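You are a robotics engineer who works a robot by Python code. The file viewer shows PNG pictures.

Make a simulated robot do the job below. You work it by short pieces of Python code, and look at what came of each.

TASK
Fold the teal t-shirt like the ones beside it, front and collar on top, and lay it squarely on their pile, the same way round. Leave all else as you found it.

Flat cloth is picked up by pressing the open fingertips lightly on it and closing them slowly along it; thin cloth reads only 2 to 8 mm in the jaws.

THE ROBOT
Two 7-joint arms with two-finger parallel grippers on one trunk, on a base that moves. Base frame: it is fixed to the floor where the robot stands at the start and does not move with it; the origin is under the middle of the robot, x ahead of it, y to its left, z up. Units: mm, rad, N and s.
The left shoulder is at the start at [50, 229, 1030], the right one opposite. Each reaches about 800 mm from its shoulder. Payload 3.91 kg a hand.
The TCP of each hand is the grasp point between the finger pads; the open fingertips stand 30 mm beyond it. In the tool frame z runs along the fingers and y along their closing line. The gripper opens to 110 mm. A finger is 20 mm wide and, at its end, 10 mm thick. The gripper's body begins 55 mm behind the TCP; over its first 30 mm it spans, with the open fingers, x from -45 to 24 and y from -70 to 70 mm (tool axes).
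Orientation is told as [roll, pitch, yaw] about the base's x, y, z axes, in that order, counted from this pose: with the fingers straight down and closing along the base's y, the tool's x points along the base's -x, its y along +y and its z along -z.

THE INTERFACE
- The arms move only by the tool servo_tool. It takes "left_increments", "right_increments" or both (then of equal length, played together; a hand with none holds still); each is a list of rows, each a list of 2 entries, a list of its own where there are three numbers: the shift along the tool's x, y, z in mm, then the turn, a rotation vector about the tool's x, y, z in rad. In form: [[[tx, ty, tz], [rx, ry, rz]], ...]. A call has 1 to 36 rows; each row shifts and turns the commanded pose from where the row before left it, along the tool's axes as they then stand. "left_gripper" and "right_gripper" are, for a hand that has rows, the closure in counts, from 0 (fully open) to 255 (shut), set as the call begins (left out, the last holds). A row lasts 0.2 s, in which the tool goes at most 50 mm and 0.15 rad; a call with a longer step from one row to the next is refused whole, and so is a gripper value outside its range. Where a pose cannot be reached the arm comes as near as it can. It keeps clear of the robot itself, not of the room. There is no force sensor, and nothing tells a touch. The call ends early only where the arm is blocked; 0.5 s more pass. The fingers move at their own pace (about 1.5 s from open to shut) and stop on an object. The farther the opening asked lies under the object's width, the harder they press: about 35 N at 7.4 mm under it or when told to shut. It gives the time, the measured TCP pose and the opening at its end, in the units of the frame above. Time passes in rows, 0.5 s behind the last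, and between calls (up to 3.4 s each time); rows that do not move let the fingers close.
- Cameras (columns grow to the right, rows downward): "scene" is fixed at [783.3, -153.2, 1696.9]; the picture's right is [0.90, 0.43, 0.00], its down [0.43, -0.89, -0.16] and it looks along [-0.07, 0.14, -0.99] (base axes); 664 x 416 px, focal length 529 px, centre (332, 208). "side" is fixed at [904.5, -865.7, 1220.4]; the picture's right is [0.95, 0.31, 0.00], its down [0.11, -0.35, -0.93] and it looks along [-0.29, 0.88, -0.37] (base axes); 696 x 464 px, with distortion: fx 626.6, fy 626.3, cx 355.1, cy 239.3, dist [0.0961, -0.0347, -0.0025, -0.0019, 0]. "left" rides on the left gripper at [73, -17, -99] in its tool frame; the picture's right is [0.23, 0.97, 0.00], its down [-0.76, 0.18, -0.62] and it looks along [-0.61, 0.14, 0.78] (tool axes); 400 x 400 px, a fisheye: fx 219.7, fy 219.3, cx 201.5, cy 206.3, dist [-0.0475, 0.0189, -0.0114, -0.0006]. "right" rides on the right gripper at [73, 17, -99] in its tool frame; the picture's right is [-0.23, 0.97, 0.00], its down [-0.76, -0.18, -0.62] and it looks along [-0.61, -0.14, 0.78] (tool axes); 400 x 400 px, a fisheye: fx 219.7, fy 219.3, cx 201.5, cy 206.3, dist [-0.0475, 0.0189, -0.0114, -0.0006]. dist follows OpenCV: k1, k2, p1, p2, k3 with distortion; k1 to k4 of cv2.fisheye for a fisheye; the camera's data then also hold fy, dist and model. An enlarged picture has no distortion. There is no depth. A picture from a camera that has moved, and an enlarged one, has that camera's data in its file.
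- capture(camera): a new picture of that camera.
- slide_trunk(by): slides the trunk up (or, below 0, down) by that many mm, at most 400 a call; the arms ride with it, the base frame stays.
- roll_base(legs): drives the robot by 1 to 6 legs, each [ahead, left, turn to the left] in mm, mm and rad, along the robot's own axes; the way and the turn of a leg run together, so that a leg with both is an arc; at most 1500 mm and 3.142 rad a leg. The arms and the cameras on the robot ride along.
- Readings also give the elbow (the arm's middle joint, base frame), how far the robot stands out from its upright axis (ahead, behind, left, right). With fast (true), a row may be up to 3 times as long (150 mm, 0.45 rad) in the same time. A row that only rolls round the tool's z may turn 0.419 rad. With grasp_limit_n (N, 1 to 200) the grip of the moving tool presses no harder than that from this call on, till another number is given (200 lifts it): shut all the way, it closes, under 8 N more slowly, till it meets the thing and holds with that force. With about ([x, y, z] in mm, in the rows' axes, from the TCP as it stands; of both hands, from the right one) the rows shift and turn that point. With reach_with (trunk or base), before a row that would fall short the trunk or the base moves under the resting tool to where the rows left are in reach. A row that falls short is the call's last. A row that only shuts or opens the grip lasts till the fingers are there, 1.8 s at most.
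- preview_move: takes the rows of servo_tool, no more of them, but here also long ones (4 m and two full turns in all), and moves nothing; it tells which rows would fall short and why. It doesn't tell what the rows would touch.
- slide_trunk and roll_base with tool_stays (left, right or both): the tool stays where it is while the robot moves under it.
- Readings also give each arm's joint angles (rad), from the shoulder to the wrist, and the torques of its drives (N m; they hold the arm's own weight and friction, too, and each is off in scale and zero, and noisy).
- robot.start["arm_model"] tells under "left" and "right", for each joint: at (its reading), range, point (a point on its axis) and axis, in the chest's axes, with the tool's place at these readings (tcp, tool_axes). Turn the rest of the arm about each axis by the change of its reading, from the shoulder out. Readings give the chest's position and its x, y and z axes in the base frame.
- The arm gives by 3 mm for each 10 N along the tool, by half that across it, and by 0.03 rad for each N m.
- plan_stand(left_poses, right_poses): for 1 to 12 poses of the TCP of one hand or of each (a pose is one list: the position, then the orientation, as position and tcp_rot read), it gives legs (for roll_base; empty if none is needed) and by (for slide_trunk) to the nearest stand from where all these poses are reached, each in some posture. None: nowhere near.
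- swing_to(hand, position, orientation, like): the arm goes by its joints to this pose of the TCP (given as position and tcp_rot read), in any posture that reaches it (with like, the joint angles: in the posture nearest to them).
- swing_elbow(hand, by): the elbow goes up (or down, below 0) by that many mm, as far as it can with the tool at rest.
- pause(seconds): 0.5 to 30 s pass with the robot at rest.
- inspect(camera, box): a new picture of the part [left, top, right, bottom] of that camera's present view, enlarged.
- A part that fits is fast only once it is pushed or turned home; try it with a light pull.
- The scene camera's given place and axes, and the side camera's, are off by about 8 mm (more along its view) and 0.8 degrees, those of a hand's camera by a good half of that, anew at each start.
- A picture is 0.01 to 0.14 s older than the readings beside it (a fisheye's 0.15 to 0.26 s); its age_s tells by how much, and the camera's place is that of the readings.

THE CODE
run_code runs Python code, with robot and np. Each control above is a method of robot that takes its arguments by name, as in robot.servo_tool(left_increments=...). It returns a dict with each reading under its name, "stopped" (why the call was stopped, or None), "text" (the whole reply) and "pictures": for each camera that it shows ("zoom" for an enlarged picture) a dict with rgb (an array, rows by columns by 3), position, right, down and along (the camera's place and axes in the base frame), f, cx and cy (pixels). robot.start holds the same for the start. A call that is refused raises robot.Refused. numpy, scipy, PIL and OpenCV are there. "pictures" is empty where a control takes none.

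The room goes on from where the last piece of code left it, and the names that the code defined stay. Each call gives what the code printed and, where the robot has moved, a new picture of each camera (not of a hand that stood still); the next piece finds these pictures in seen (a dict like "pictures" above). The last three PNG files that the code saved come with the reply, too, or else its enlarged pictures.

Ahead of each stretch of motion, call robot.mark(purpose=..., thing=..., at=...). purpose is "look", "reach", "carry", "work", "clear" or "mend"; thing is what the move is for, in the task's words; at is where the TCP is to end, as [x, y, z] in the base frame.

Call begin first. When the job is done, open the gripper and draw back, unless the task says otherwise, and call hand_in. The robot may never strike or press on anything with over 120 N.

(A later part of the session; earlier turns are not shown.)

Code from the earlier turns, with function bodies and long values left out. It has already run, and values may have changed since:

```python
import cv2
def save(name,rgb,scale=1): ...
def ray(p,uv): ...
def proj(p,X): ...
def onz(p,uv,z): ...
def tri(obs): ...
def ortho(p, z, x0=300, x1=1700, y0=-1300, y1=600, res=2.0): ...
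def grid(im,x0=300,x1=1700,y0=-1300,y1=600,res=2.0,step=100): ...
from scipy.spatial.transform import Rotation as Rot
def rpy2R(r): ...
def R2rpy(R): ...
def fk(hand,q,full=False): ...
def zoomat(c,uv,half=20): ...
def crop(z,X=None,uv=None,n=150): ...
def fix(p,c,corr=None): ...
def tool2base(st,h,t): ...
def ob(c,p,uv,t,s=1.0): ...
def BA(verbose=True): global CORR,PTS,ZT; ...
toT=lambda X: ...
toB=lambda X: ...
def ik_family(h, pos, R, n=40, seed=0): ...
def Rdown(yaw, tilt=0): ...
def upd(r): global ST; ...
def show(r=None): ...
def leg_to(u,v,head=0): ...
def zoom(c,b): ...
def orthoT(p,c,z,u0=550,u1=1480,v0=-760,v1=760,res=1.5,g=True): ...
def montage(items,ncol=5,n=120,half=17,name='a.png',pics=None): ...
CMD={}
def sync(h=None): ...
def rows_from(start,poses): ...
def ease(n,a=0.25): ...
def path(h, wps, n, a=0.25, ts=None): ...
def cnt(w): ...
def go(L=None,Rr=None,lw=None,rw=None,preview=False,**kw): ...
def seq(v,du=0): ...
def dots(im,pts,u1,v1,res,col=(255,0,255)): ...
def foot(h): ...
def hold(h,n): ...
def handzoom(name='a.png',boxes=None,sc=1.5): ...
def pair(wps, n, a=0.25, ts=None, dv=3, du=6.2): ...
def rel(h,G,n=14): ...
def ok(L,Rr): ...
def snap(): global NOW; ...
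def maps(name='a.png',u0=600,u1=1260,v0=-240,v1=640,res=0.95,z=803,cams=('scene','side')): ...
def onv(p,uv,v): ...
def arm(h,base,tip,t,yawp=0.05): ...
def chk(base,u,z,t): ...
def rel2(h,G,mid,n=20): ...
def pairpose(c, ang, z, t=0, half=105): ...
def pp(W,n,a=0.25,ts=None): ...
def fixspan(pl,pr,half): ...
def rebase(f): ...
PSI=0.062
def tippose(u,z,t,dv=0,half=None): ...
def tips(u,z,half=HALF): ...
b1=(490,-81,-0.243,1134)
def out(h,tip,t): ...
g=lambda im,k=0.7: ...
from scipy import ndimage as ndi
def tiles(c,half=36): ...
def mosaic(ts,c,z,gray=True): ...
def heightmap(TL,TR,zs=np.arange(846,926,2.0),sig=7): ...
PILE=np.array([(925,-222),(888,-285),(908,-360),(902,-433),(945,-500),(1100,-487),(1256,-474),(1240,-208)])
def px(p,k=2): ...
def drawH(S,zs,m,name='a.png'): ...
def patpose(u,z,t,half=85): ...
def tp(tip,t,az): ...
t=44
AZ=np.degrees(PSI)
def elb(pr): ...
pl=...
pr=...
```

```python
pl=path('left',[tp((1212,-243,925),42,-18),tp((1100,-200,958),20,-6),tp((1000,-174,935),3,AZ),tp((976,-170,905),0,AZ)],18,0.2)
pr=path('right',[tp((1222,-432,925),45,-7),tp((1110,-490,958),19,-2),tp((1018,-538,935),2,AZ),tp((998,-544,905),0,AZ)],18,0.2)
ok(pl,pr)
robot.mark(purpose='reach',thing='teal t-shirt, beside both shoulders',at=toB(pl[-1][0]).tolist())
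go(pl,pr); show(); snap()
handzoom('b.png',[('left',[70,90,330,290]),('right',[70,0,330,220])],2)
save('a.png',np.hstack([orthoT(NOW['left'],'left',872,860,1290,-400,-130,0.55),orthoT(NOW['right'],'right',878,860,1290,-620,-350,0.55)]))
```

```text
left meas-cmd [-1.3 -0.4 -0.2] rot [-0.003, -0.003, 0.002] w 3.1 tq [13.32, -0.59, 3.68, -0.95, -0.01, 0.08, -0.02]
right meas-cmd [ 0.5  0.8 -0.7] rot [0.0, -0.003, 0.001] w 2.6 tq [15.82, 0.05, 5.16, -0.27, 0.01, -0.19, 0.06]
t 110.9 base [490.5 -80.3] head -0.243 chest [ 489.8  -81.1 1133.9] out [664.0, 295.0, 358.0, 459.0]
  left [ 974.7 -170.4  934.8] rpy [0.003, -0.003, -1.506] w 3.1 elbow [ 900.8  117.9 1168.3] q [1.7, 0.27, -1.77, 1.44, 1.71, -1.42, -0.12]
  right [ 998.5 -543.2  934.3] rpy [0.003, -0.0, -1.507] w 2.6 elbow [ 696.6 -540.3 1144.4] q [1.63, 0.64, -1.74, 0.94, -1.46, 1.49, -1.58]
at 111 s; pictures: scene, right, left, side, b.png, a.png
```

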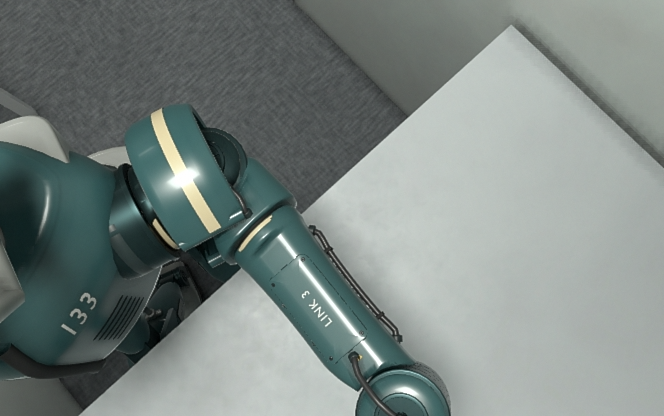

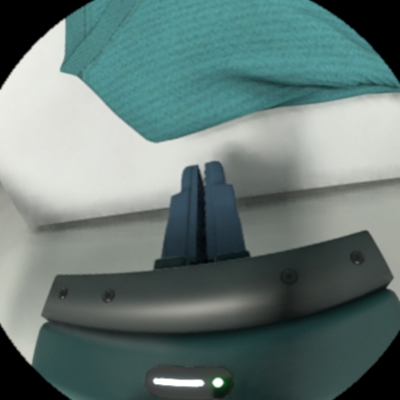

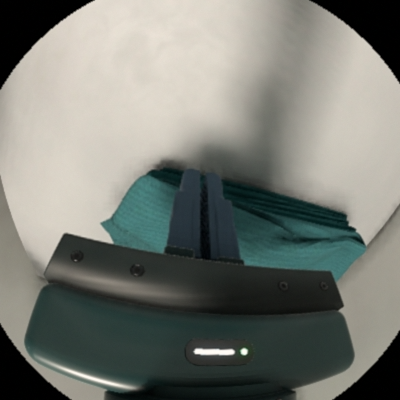

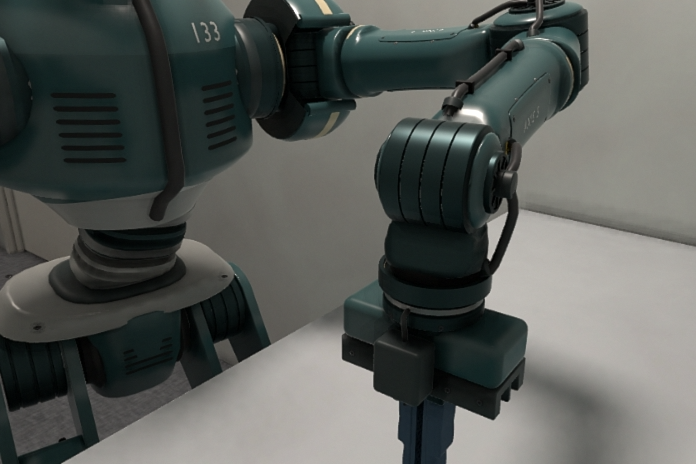

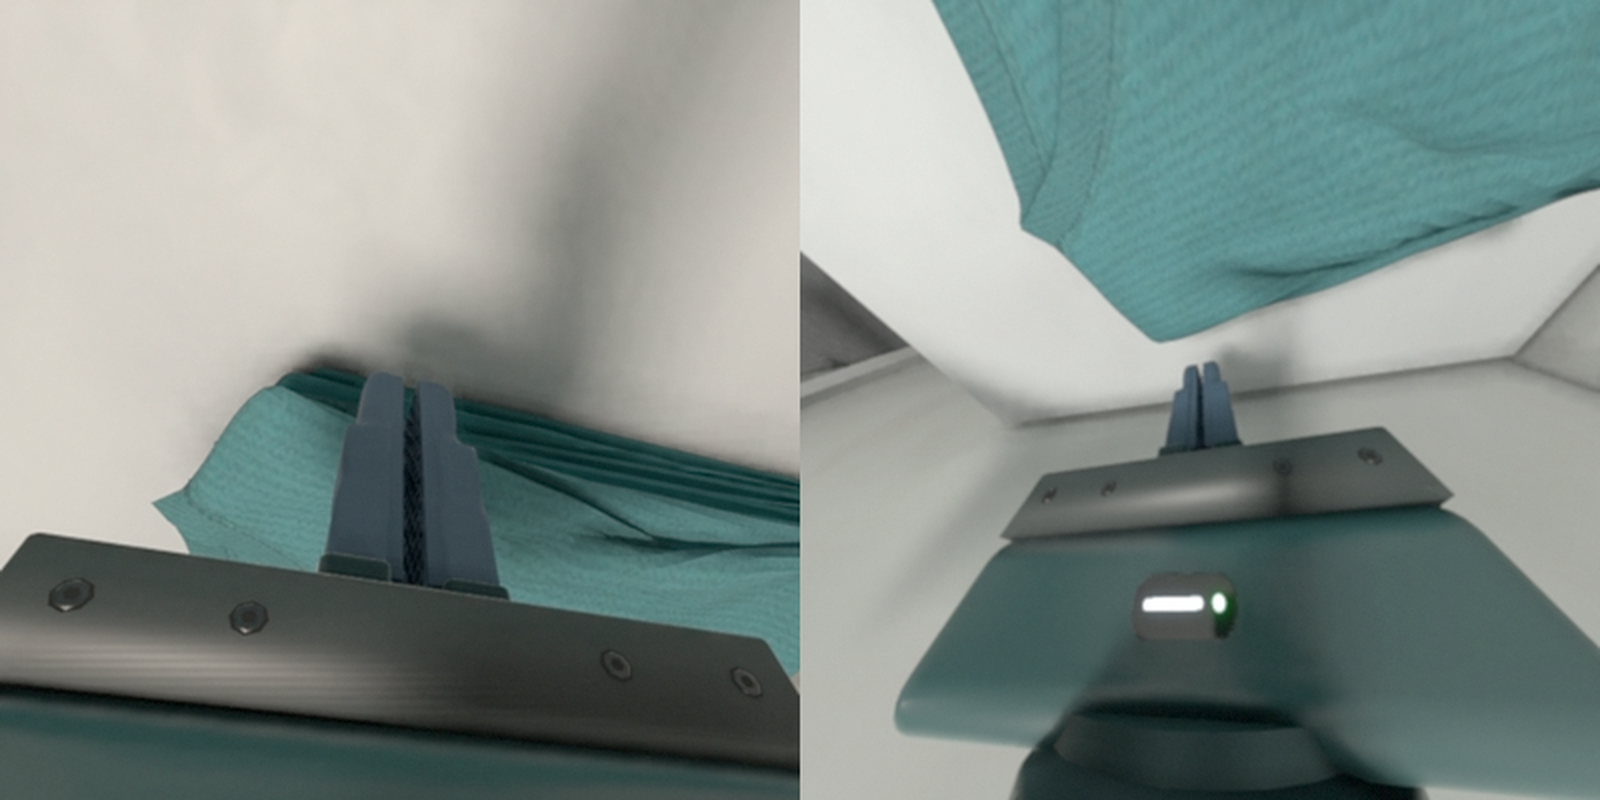

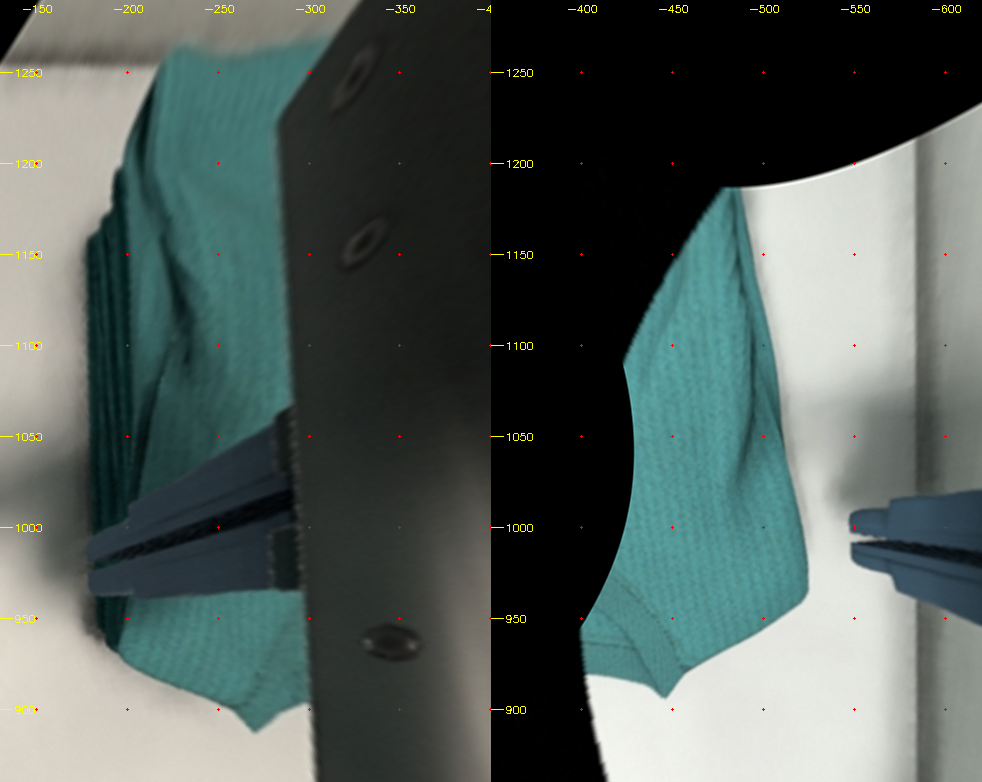

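```python
pl=path('left',[tp((974,-178,872),0,AZ),tp((974,-190,860),0,AZ),tp((975,-207,859),0,AZ)],10,0.25)
pr=path('right',[tp((996,-543,874),0,AZ),tp((996,-532,863),0,AZ),tp((995,-510,862),0,AZ)],10,0.25)
ok(pl,pr)
robot.mark(purpose='work',thing='teal t-shirt, tuck the shoulders in to the pile',at=toB(pl[-1][0]).tolist())
go(pl,pr,lw=40,rw=36); show(); snap()
handzoom('b.png',[('left',[110,120,300,280]),('right',[100,70,300,230])],2)
save('a.png',np.hstack([orthoT(NOW['left'],'left',868,860,1190,-400,-130,0.45),orthoT(NOW['right'],'right',875,860,1190,-620,-350,0.45)]))
```

```text
left meas-cmd [-0.2 -1.3  0.7] rot [-0.001, -0.003, 0.002] w 40.3 tq [13.01, -1.82, 3.53, -0.91, 0.08, 0.31, -0.02]
right meas-cmd [-1.1 -0.5  0.4] rot [-0.004, -0.004, -0.001] w 35.5 tq [15.1, -2.35, 5.91, 0.49, 0.71, -0.15, 0.09]
t 113.3 base [490.5 -80.3] head -0.243 chest [ 489.7  -81.3 1134.3] out [653.0, 295.0, 318.0, 460.0]
  left [ 974.8 -208.3  889.7] rpy [0.003, -0.001, -1.506] w 40.3 elbow [ 898.6   77.5 1140.9] q [1.61, 0.13, -1.81, 1.29, 1.67, -1.36, -0.13]
  right [ 993.9 -510.5  892.4] rpy [0.004, -0.004, -1.509] w 35.5 elbow [ 698.3 -541.5 1133.7] q [1.58, 0.63, -1.79, 1.04, -1.46, 1.39, -1.47]
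at 114 s; pictures: scene, right, left, side, b.png, a.png
```

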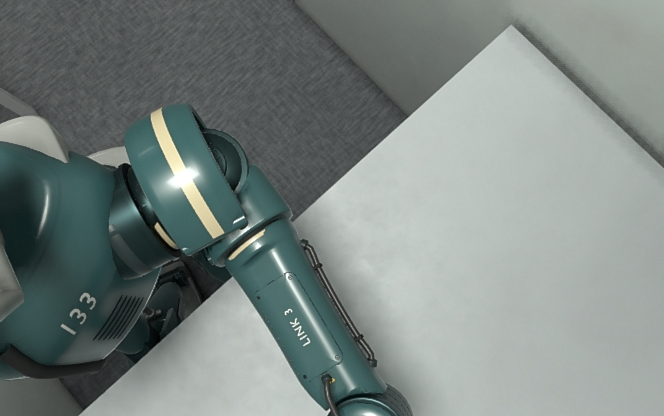

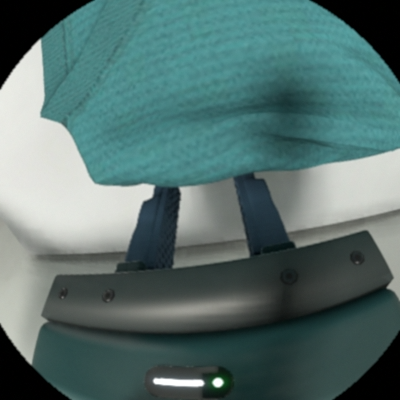

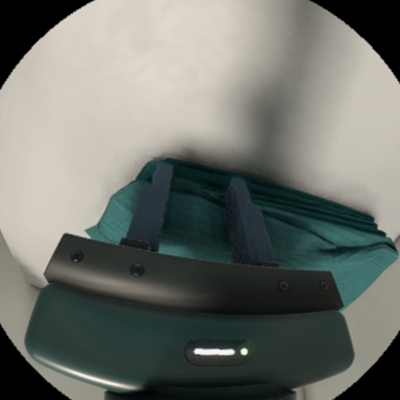

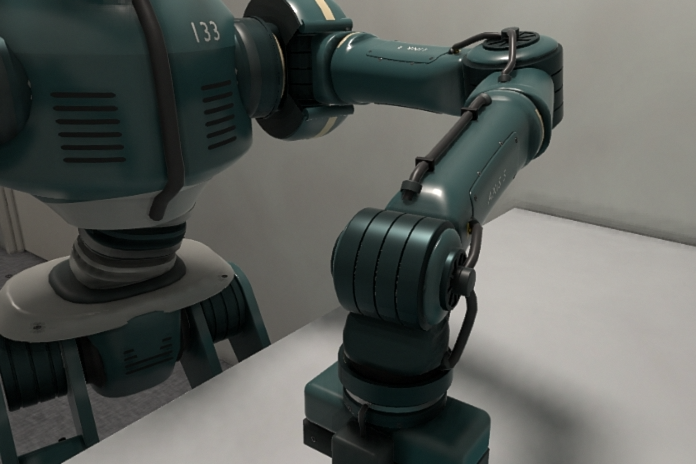

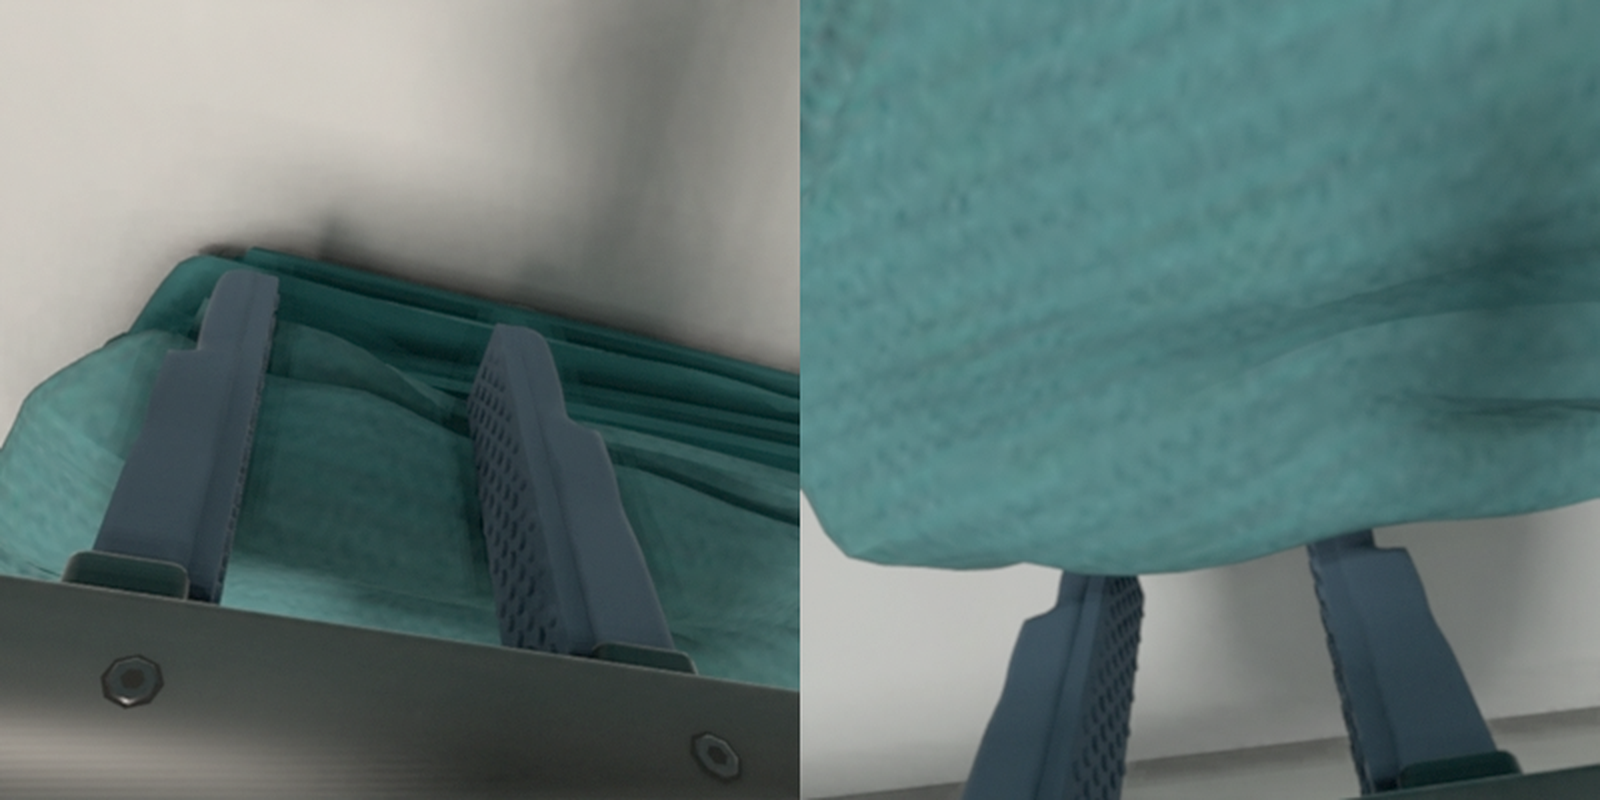

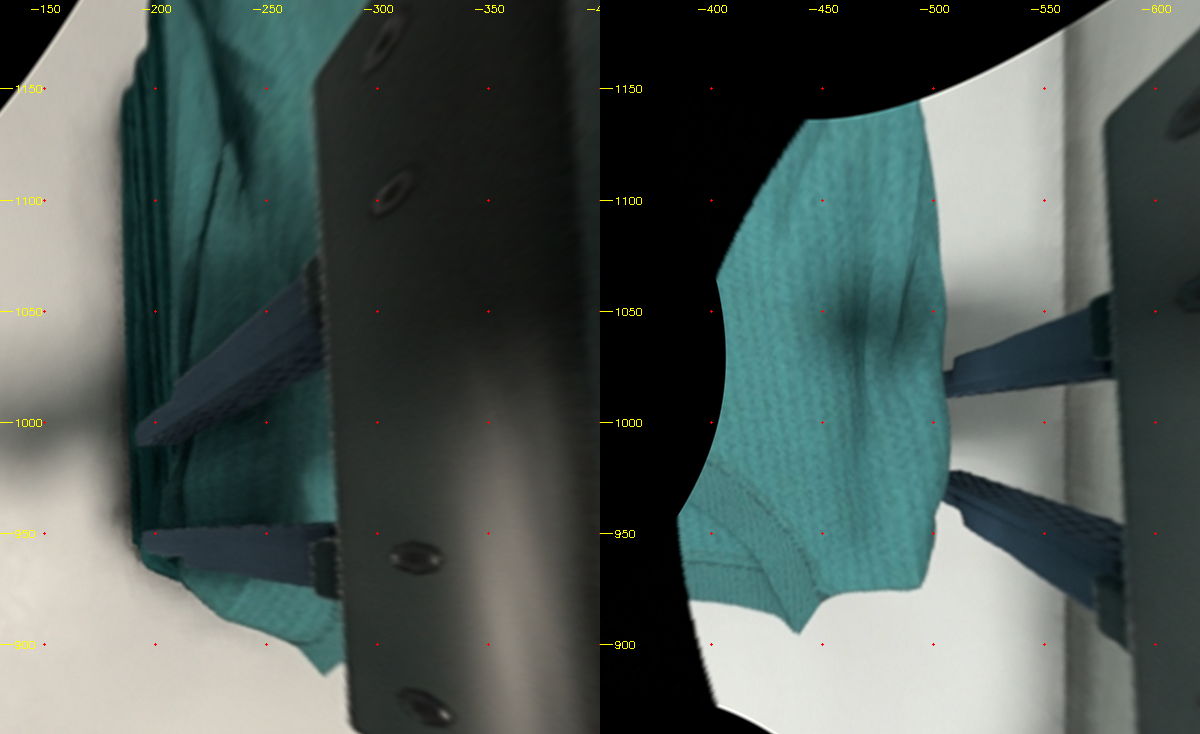

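```python
pl=path('left',[tp((975.6,-217,859),0,AZ)],4,0.3)
pr=path('right',[tp((994.4,-499,862),0,AZ)],4,0.3)
ok(pl,pr)
go(pl,pr); snap()
handzoom('b.png',[('left',[70,120,300,280]),('right',[60,60,300,230])],2)
save('a.png',np.hstack([orthoT(NOW['left'],'left',868,860,1190,-400,-130,0.45),orthoT(NOW['right'],'right',875,860,1190,-620,-350,0.45)]))
```

```text
left meas-cmd [-1.5  1.1  0.4] rot [0.009, 0.003, -0.003] w 40.3 tq [13.09, -4.06, 4.77, -0.93, 0.03, 1.87, 0.08]
right meas-cmd [ 0.6 -1.4  1.3] rot [-0.002, -0.006, -0.003] w 35.5 tq [13.62, -1.45, 5.22, 0.66, 0.58, -0.13, 0.06]
at 115 s; pictures: scene, right, left, side, b.png, a.png
```

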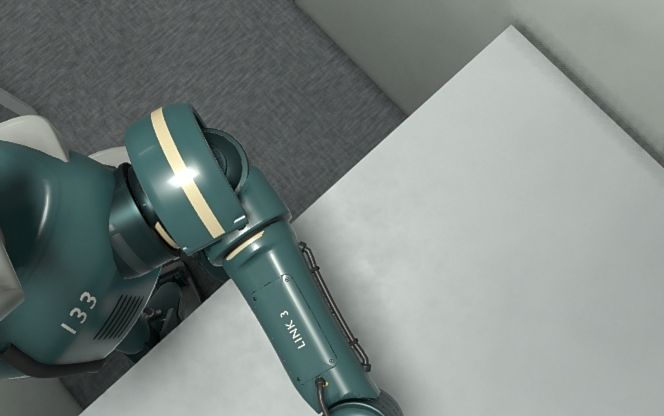

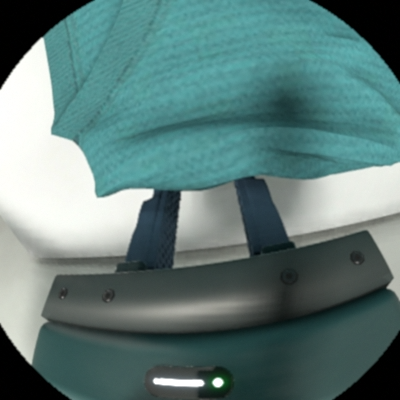

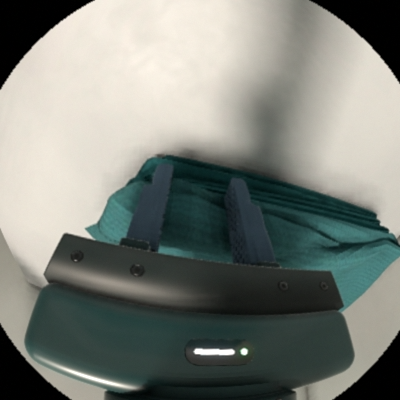

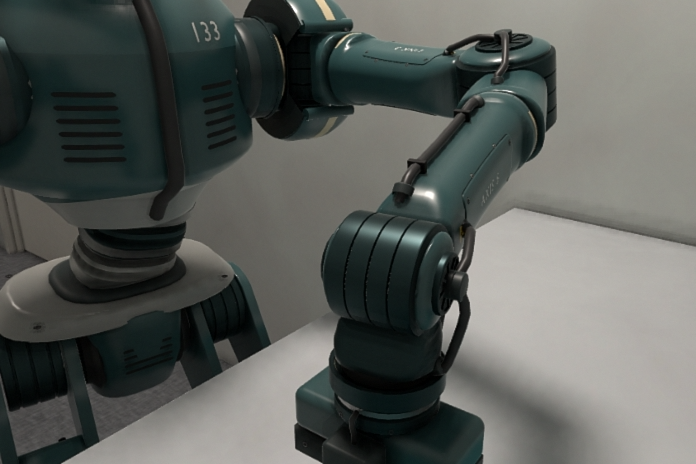

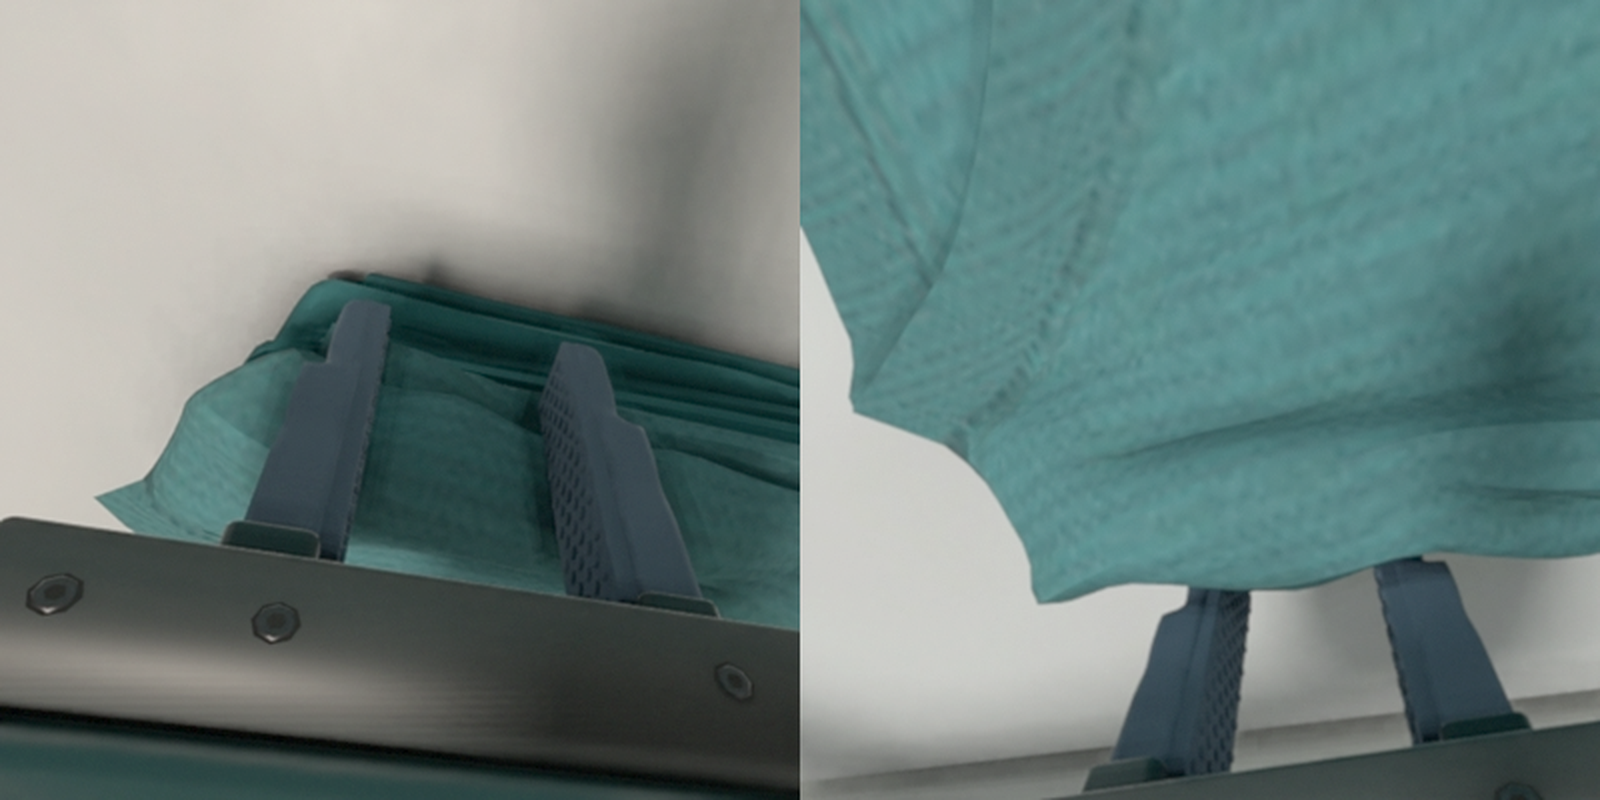

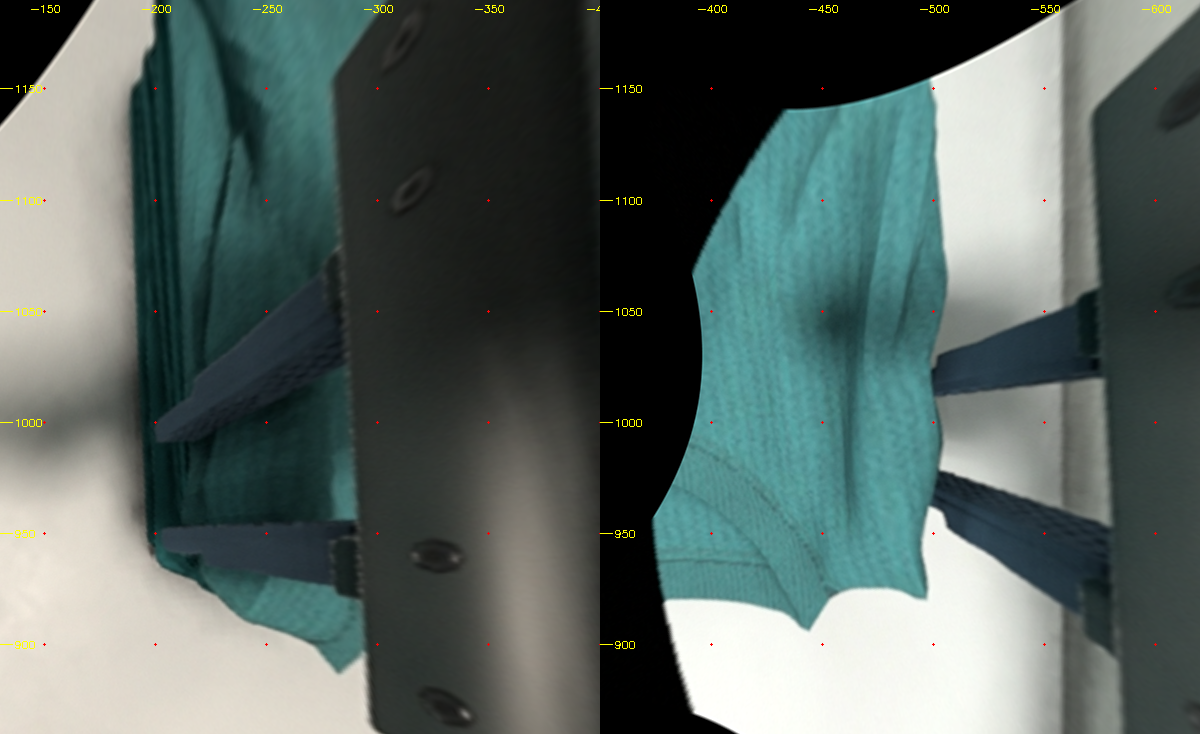

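```python
pl=path('left',[tp((975,-206,858),0,AZ),tp((974,-196,851),0,AZ),tp((973,-168,852),0,AZ)],8,0.3,ts=[0,0.25,0.55,1])
pr=path('right',[tp((995,-512,862),0,AZ),tp((996,-522,855),0,AZ),tp((997,-551,856),0,AZ)],8,0.3,ts=[0,0.25,0.55,1])
old=dict(CMD); CMD['left']=pl[-1]; CMD['right']=pr[-1]
pl2=path('left',[tp((976,-160,925),0,AZ),tp((1005,-152,1050),5,AZ),tp((1025,-150,1150),12,AZ)],14,0.25)
pr2=path('right',[tp((1000,-553,930),0,AZ),tp((1025,-480,1055),5,AZ),tp((1045,-385,1150),12,AZ)],14,0.25)
CMD.update(old); pl+=pl2; pr+=pr2
elb(pr); ok(pl,pr)
robot.mark(purpose='clear',thing='teal t-shirt on the pile',at=toB(pl[-1][0]).tolist())
go(pl[:11],pr[:11]); go(pl[11:],pr[11:],lw=110,rw=110); show(); snap()
TL=tiles('left'); TR=tiles('right')
mL2=mosaic(TL,'left',880); mR2=mosaic(TR,'right',880)
ims=[cv2.resize(m.clip(0,255).astype(np.uint8),None,fx=2,fy=2) for m in (mL2,mR2)]
cv2.polylines(ims[1],[np.array([px(p) for p in PILE])],True,(255,0,255),1)
save('a.png',np.hstack(ims))
```

```text
d [546, 548, 551, 554, 558, 563, 566, 568, 567, 567, 567, 568, 567, 565, 565, 565, 565, 565, 567, 568, 569, 569]
Ev [-539, -539, -539, -538, -538, -538, -538, -538, -538, -539, -539, -538, -536, -531, -523, -513, -503, -493, -480, -470, -464, -461]
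left meas-cmd [-0.3 -1.2  1.5] rot [-0.002, -0.001, 0.001] w 40.3 tq [12.8, -1.68, 3.56, -0.94, 0.09, 0.02, -0.06]
right meas-cmd [-0.7 -0.1 -0.6] rot [0.0, -0.004, -0.001] w 35.3 tq [15.68, -0.6, 5.09, -1.2, 0.08, -0.06, -0.02]
left meas-cmd [ 0.2 -0.9  0.3] rot [0.002, 0.001, 0.001] w 109.9 tq [12.42, 0.28, 2.62, -1.96, -0.24, 0.19, 0.01]
right meas-cmd [ 0.2  0.4 -0.4] rot [-0.0, 0.001, -0.003] w 109.9 tq [15.36, -0.08, 5.17, -1.13, 0.0, -0.27, 0.0]
t 120.2 base [490.5 -80.3] head -0.243 chest [ 490.   -80.3 1133.8] out [675.0, 295.0, 341.0, 376.0]
  left [1019.  -151.3 1179.6] rpy [0.209, 0.002, -1.507] w 109.9 elbow [ 866.6  109.5 1284. ] q [2.08, 0.22, -1.62, 1.17, 1.81, -1.76, -0.32]
  right [1039.  -385.  1178.9] rpy [0.208, 0.0, -1.511] w 109.9 elbow [ 727.  -464.3 1261.2] q [2.02, 0.34, -1.64, 0.88, -1.35, 1.7, -1.31]
at 120 s; pictures: scene, right, left, side, a.png
```

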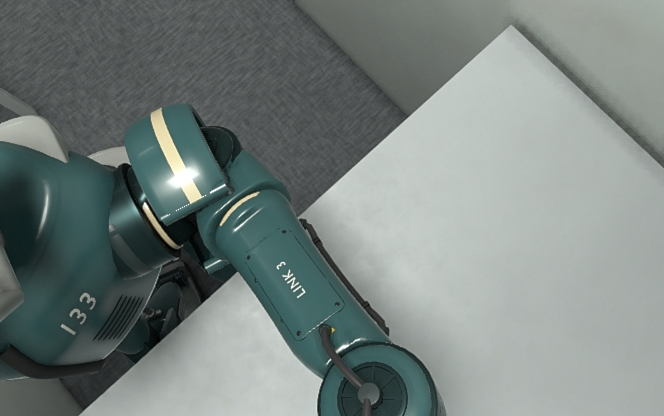

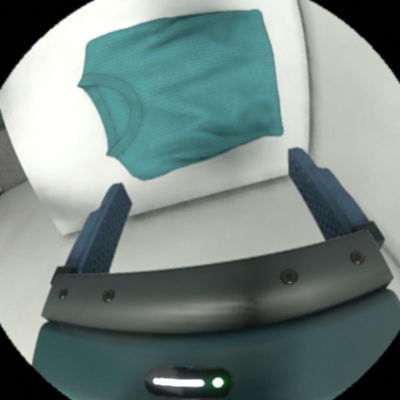

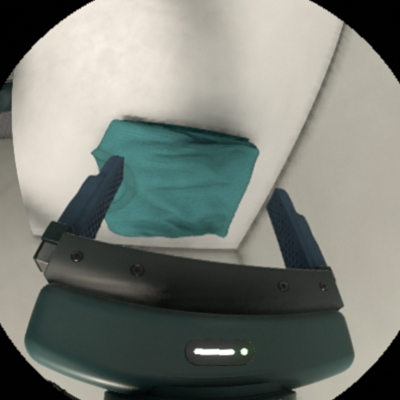

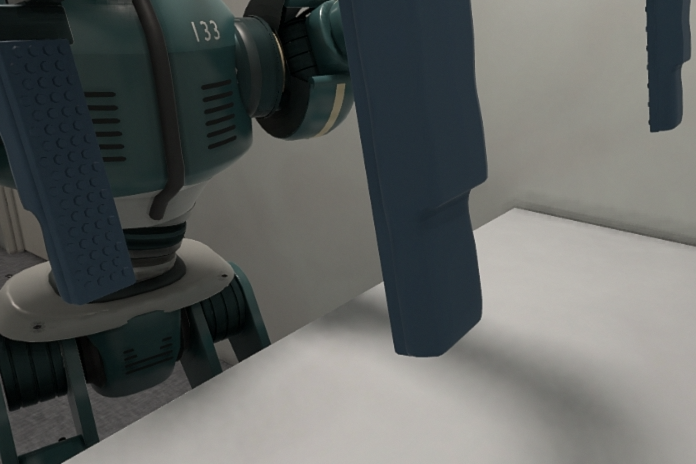

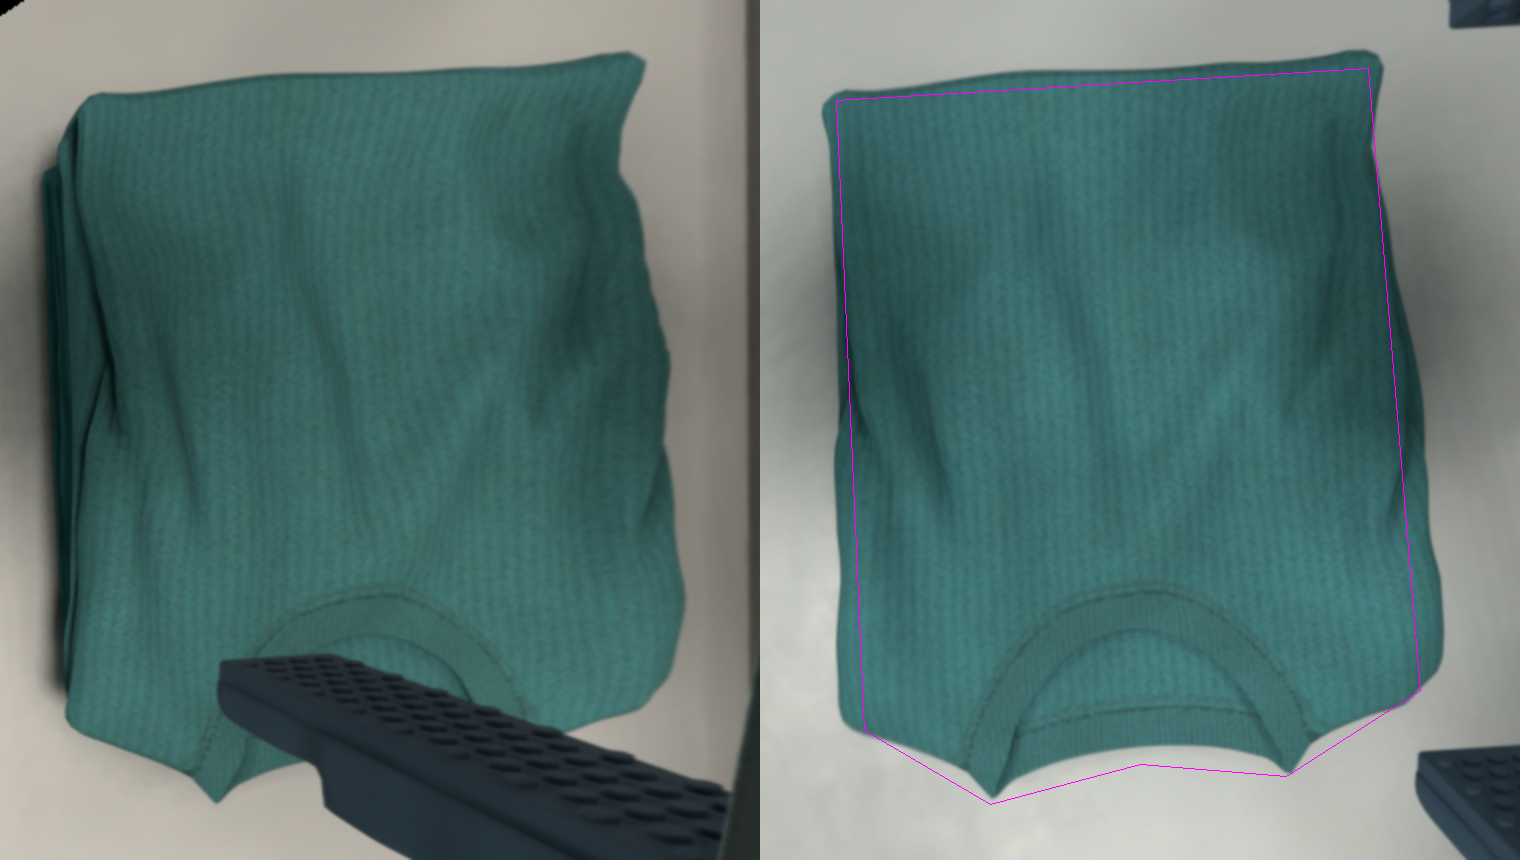

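```python
S,zs=heightmap(TL,TR); print([round(float(S[:,k,60:330,50:330].max(0).mean()),3) for k in range(S.shape[1])])
H=drawH(S,zs,mR2)
m=(mR2[...,1]>mR2[...,0]*1.35)&(mR2[...,1]>mR2[...,2]*0.85); m=ndi.binary_opening(m,iterations=2)
lab,n=ndi.label(m); m=lab==lab[215,190]
pts=np.argwhere(m)[:,::-1].astype(np.float32); print('shirt rect',cv2.minAreaRect(pts),'area',m.sum())
pp_=np.array([px(p,1) for p in PILE],np.float32); print('pile rect',cv2.minAreaRect(pp_),'area',cv2.contourArea(pp_))
save('b.png',g(np.hstack([zoom('left',[85,105,270,250])['rgb'],zoom('left',[95,105,200,165])['rgb']]),0.65),2)
```

```text
[0.5, 0.504, 0.526, 0.571, 0.6, 0.572, 0.515]
shirt rect ((182.80299377441406, 212.65611267089844), (359.6498107910156, 302.9985656738281), 86.3826675415039) area 97199
pile rect ((182.85581970214844, 219.60264587402344), (355.9881286621094, 278.69927978515625), 86.55778503417969) area 93020.5
at 120 s; pictures: a.png, b.png
```

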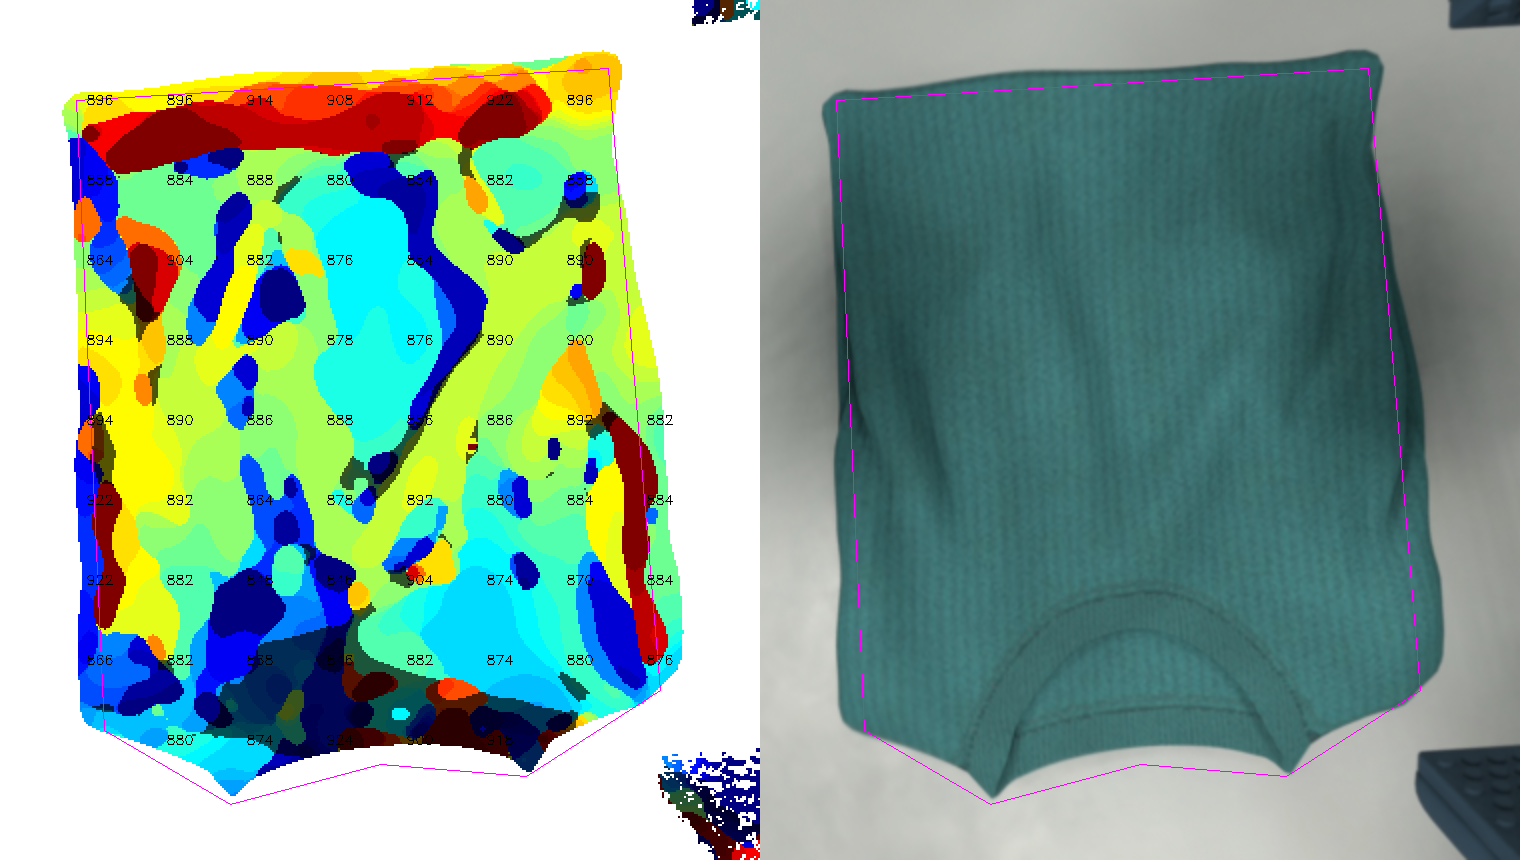

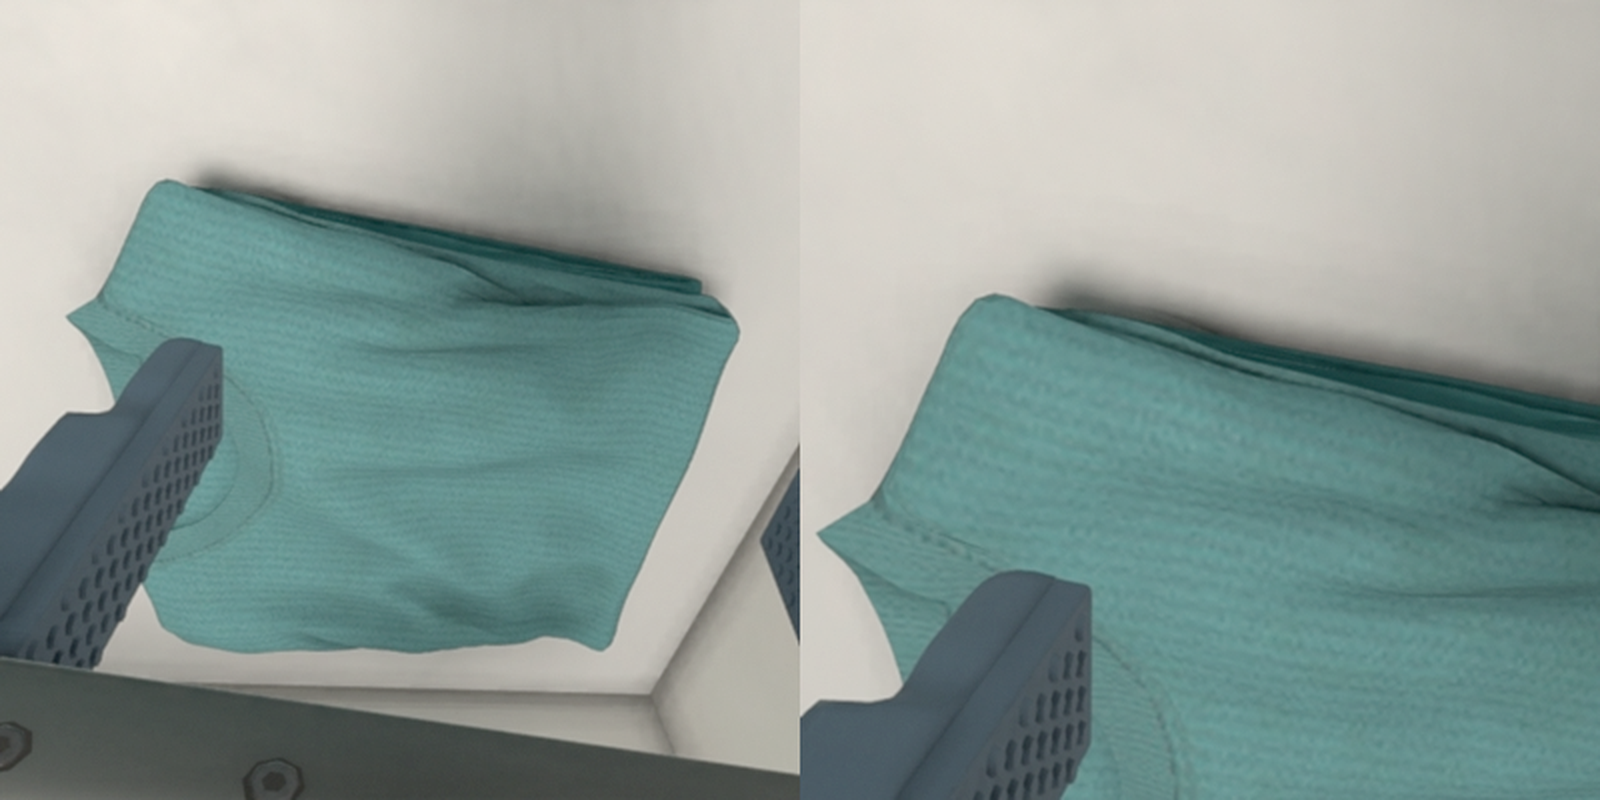

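Request:
hand_in()

```text
Handed in.
```

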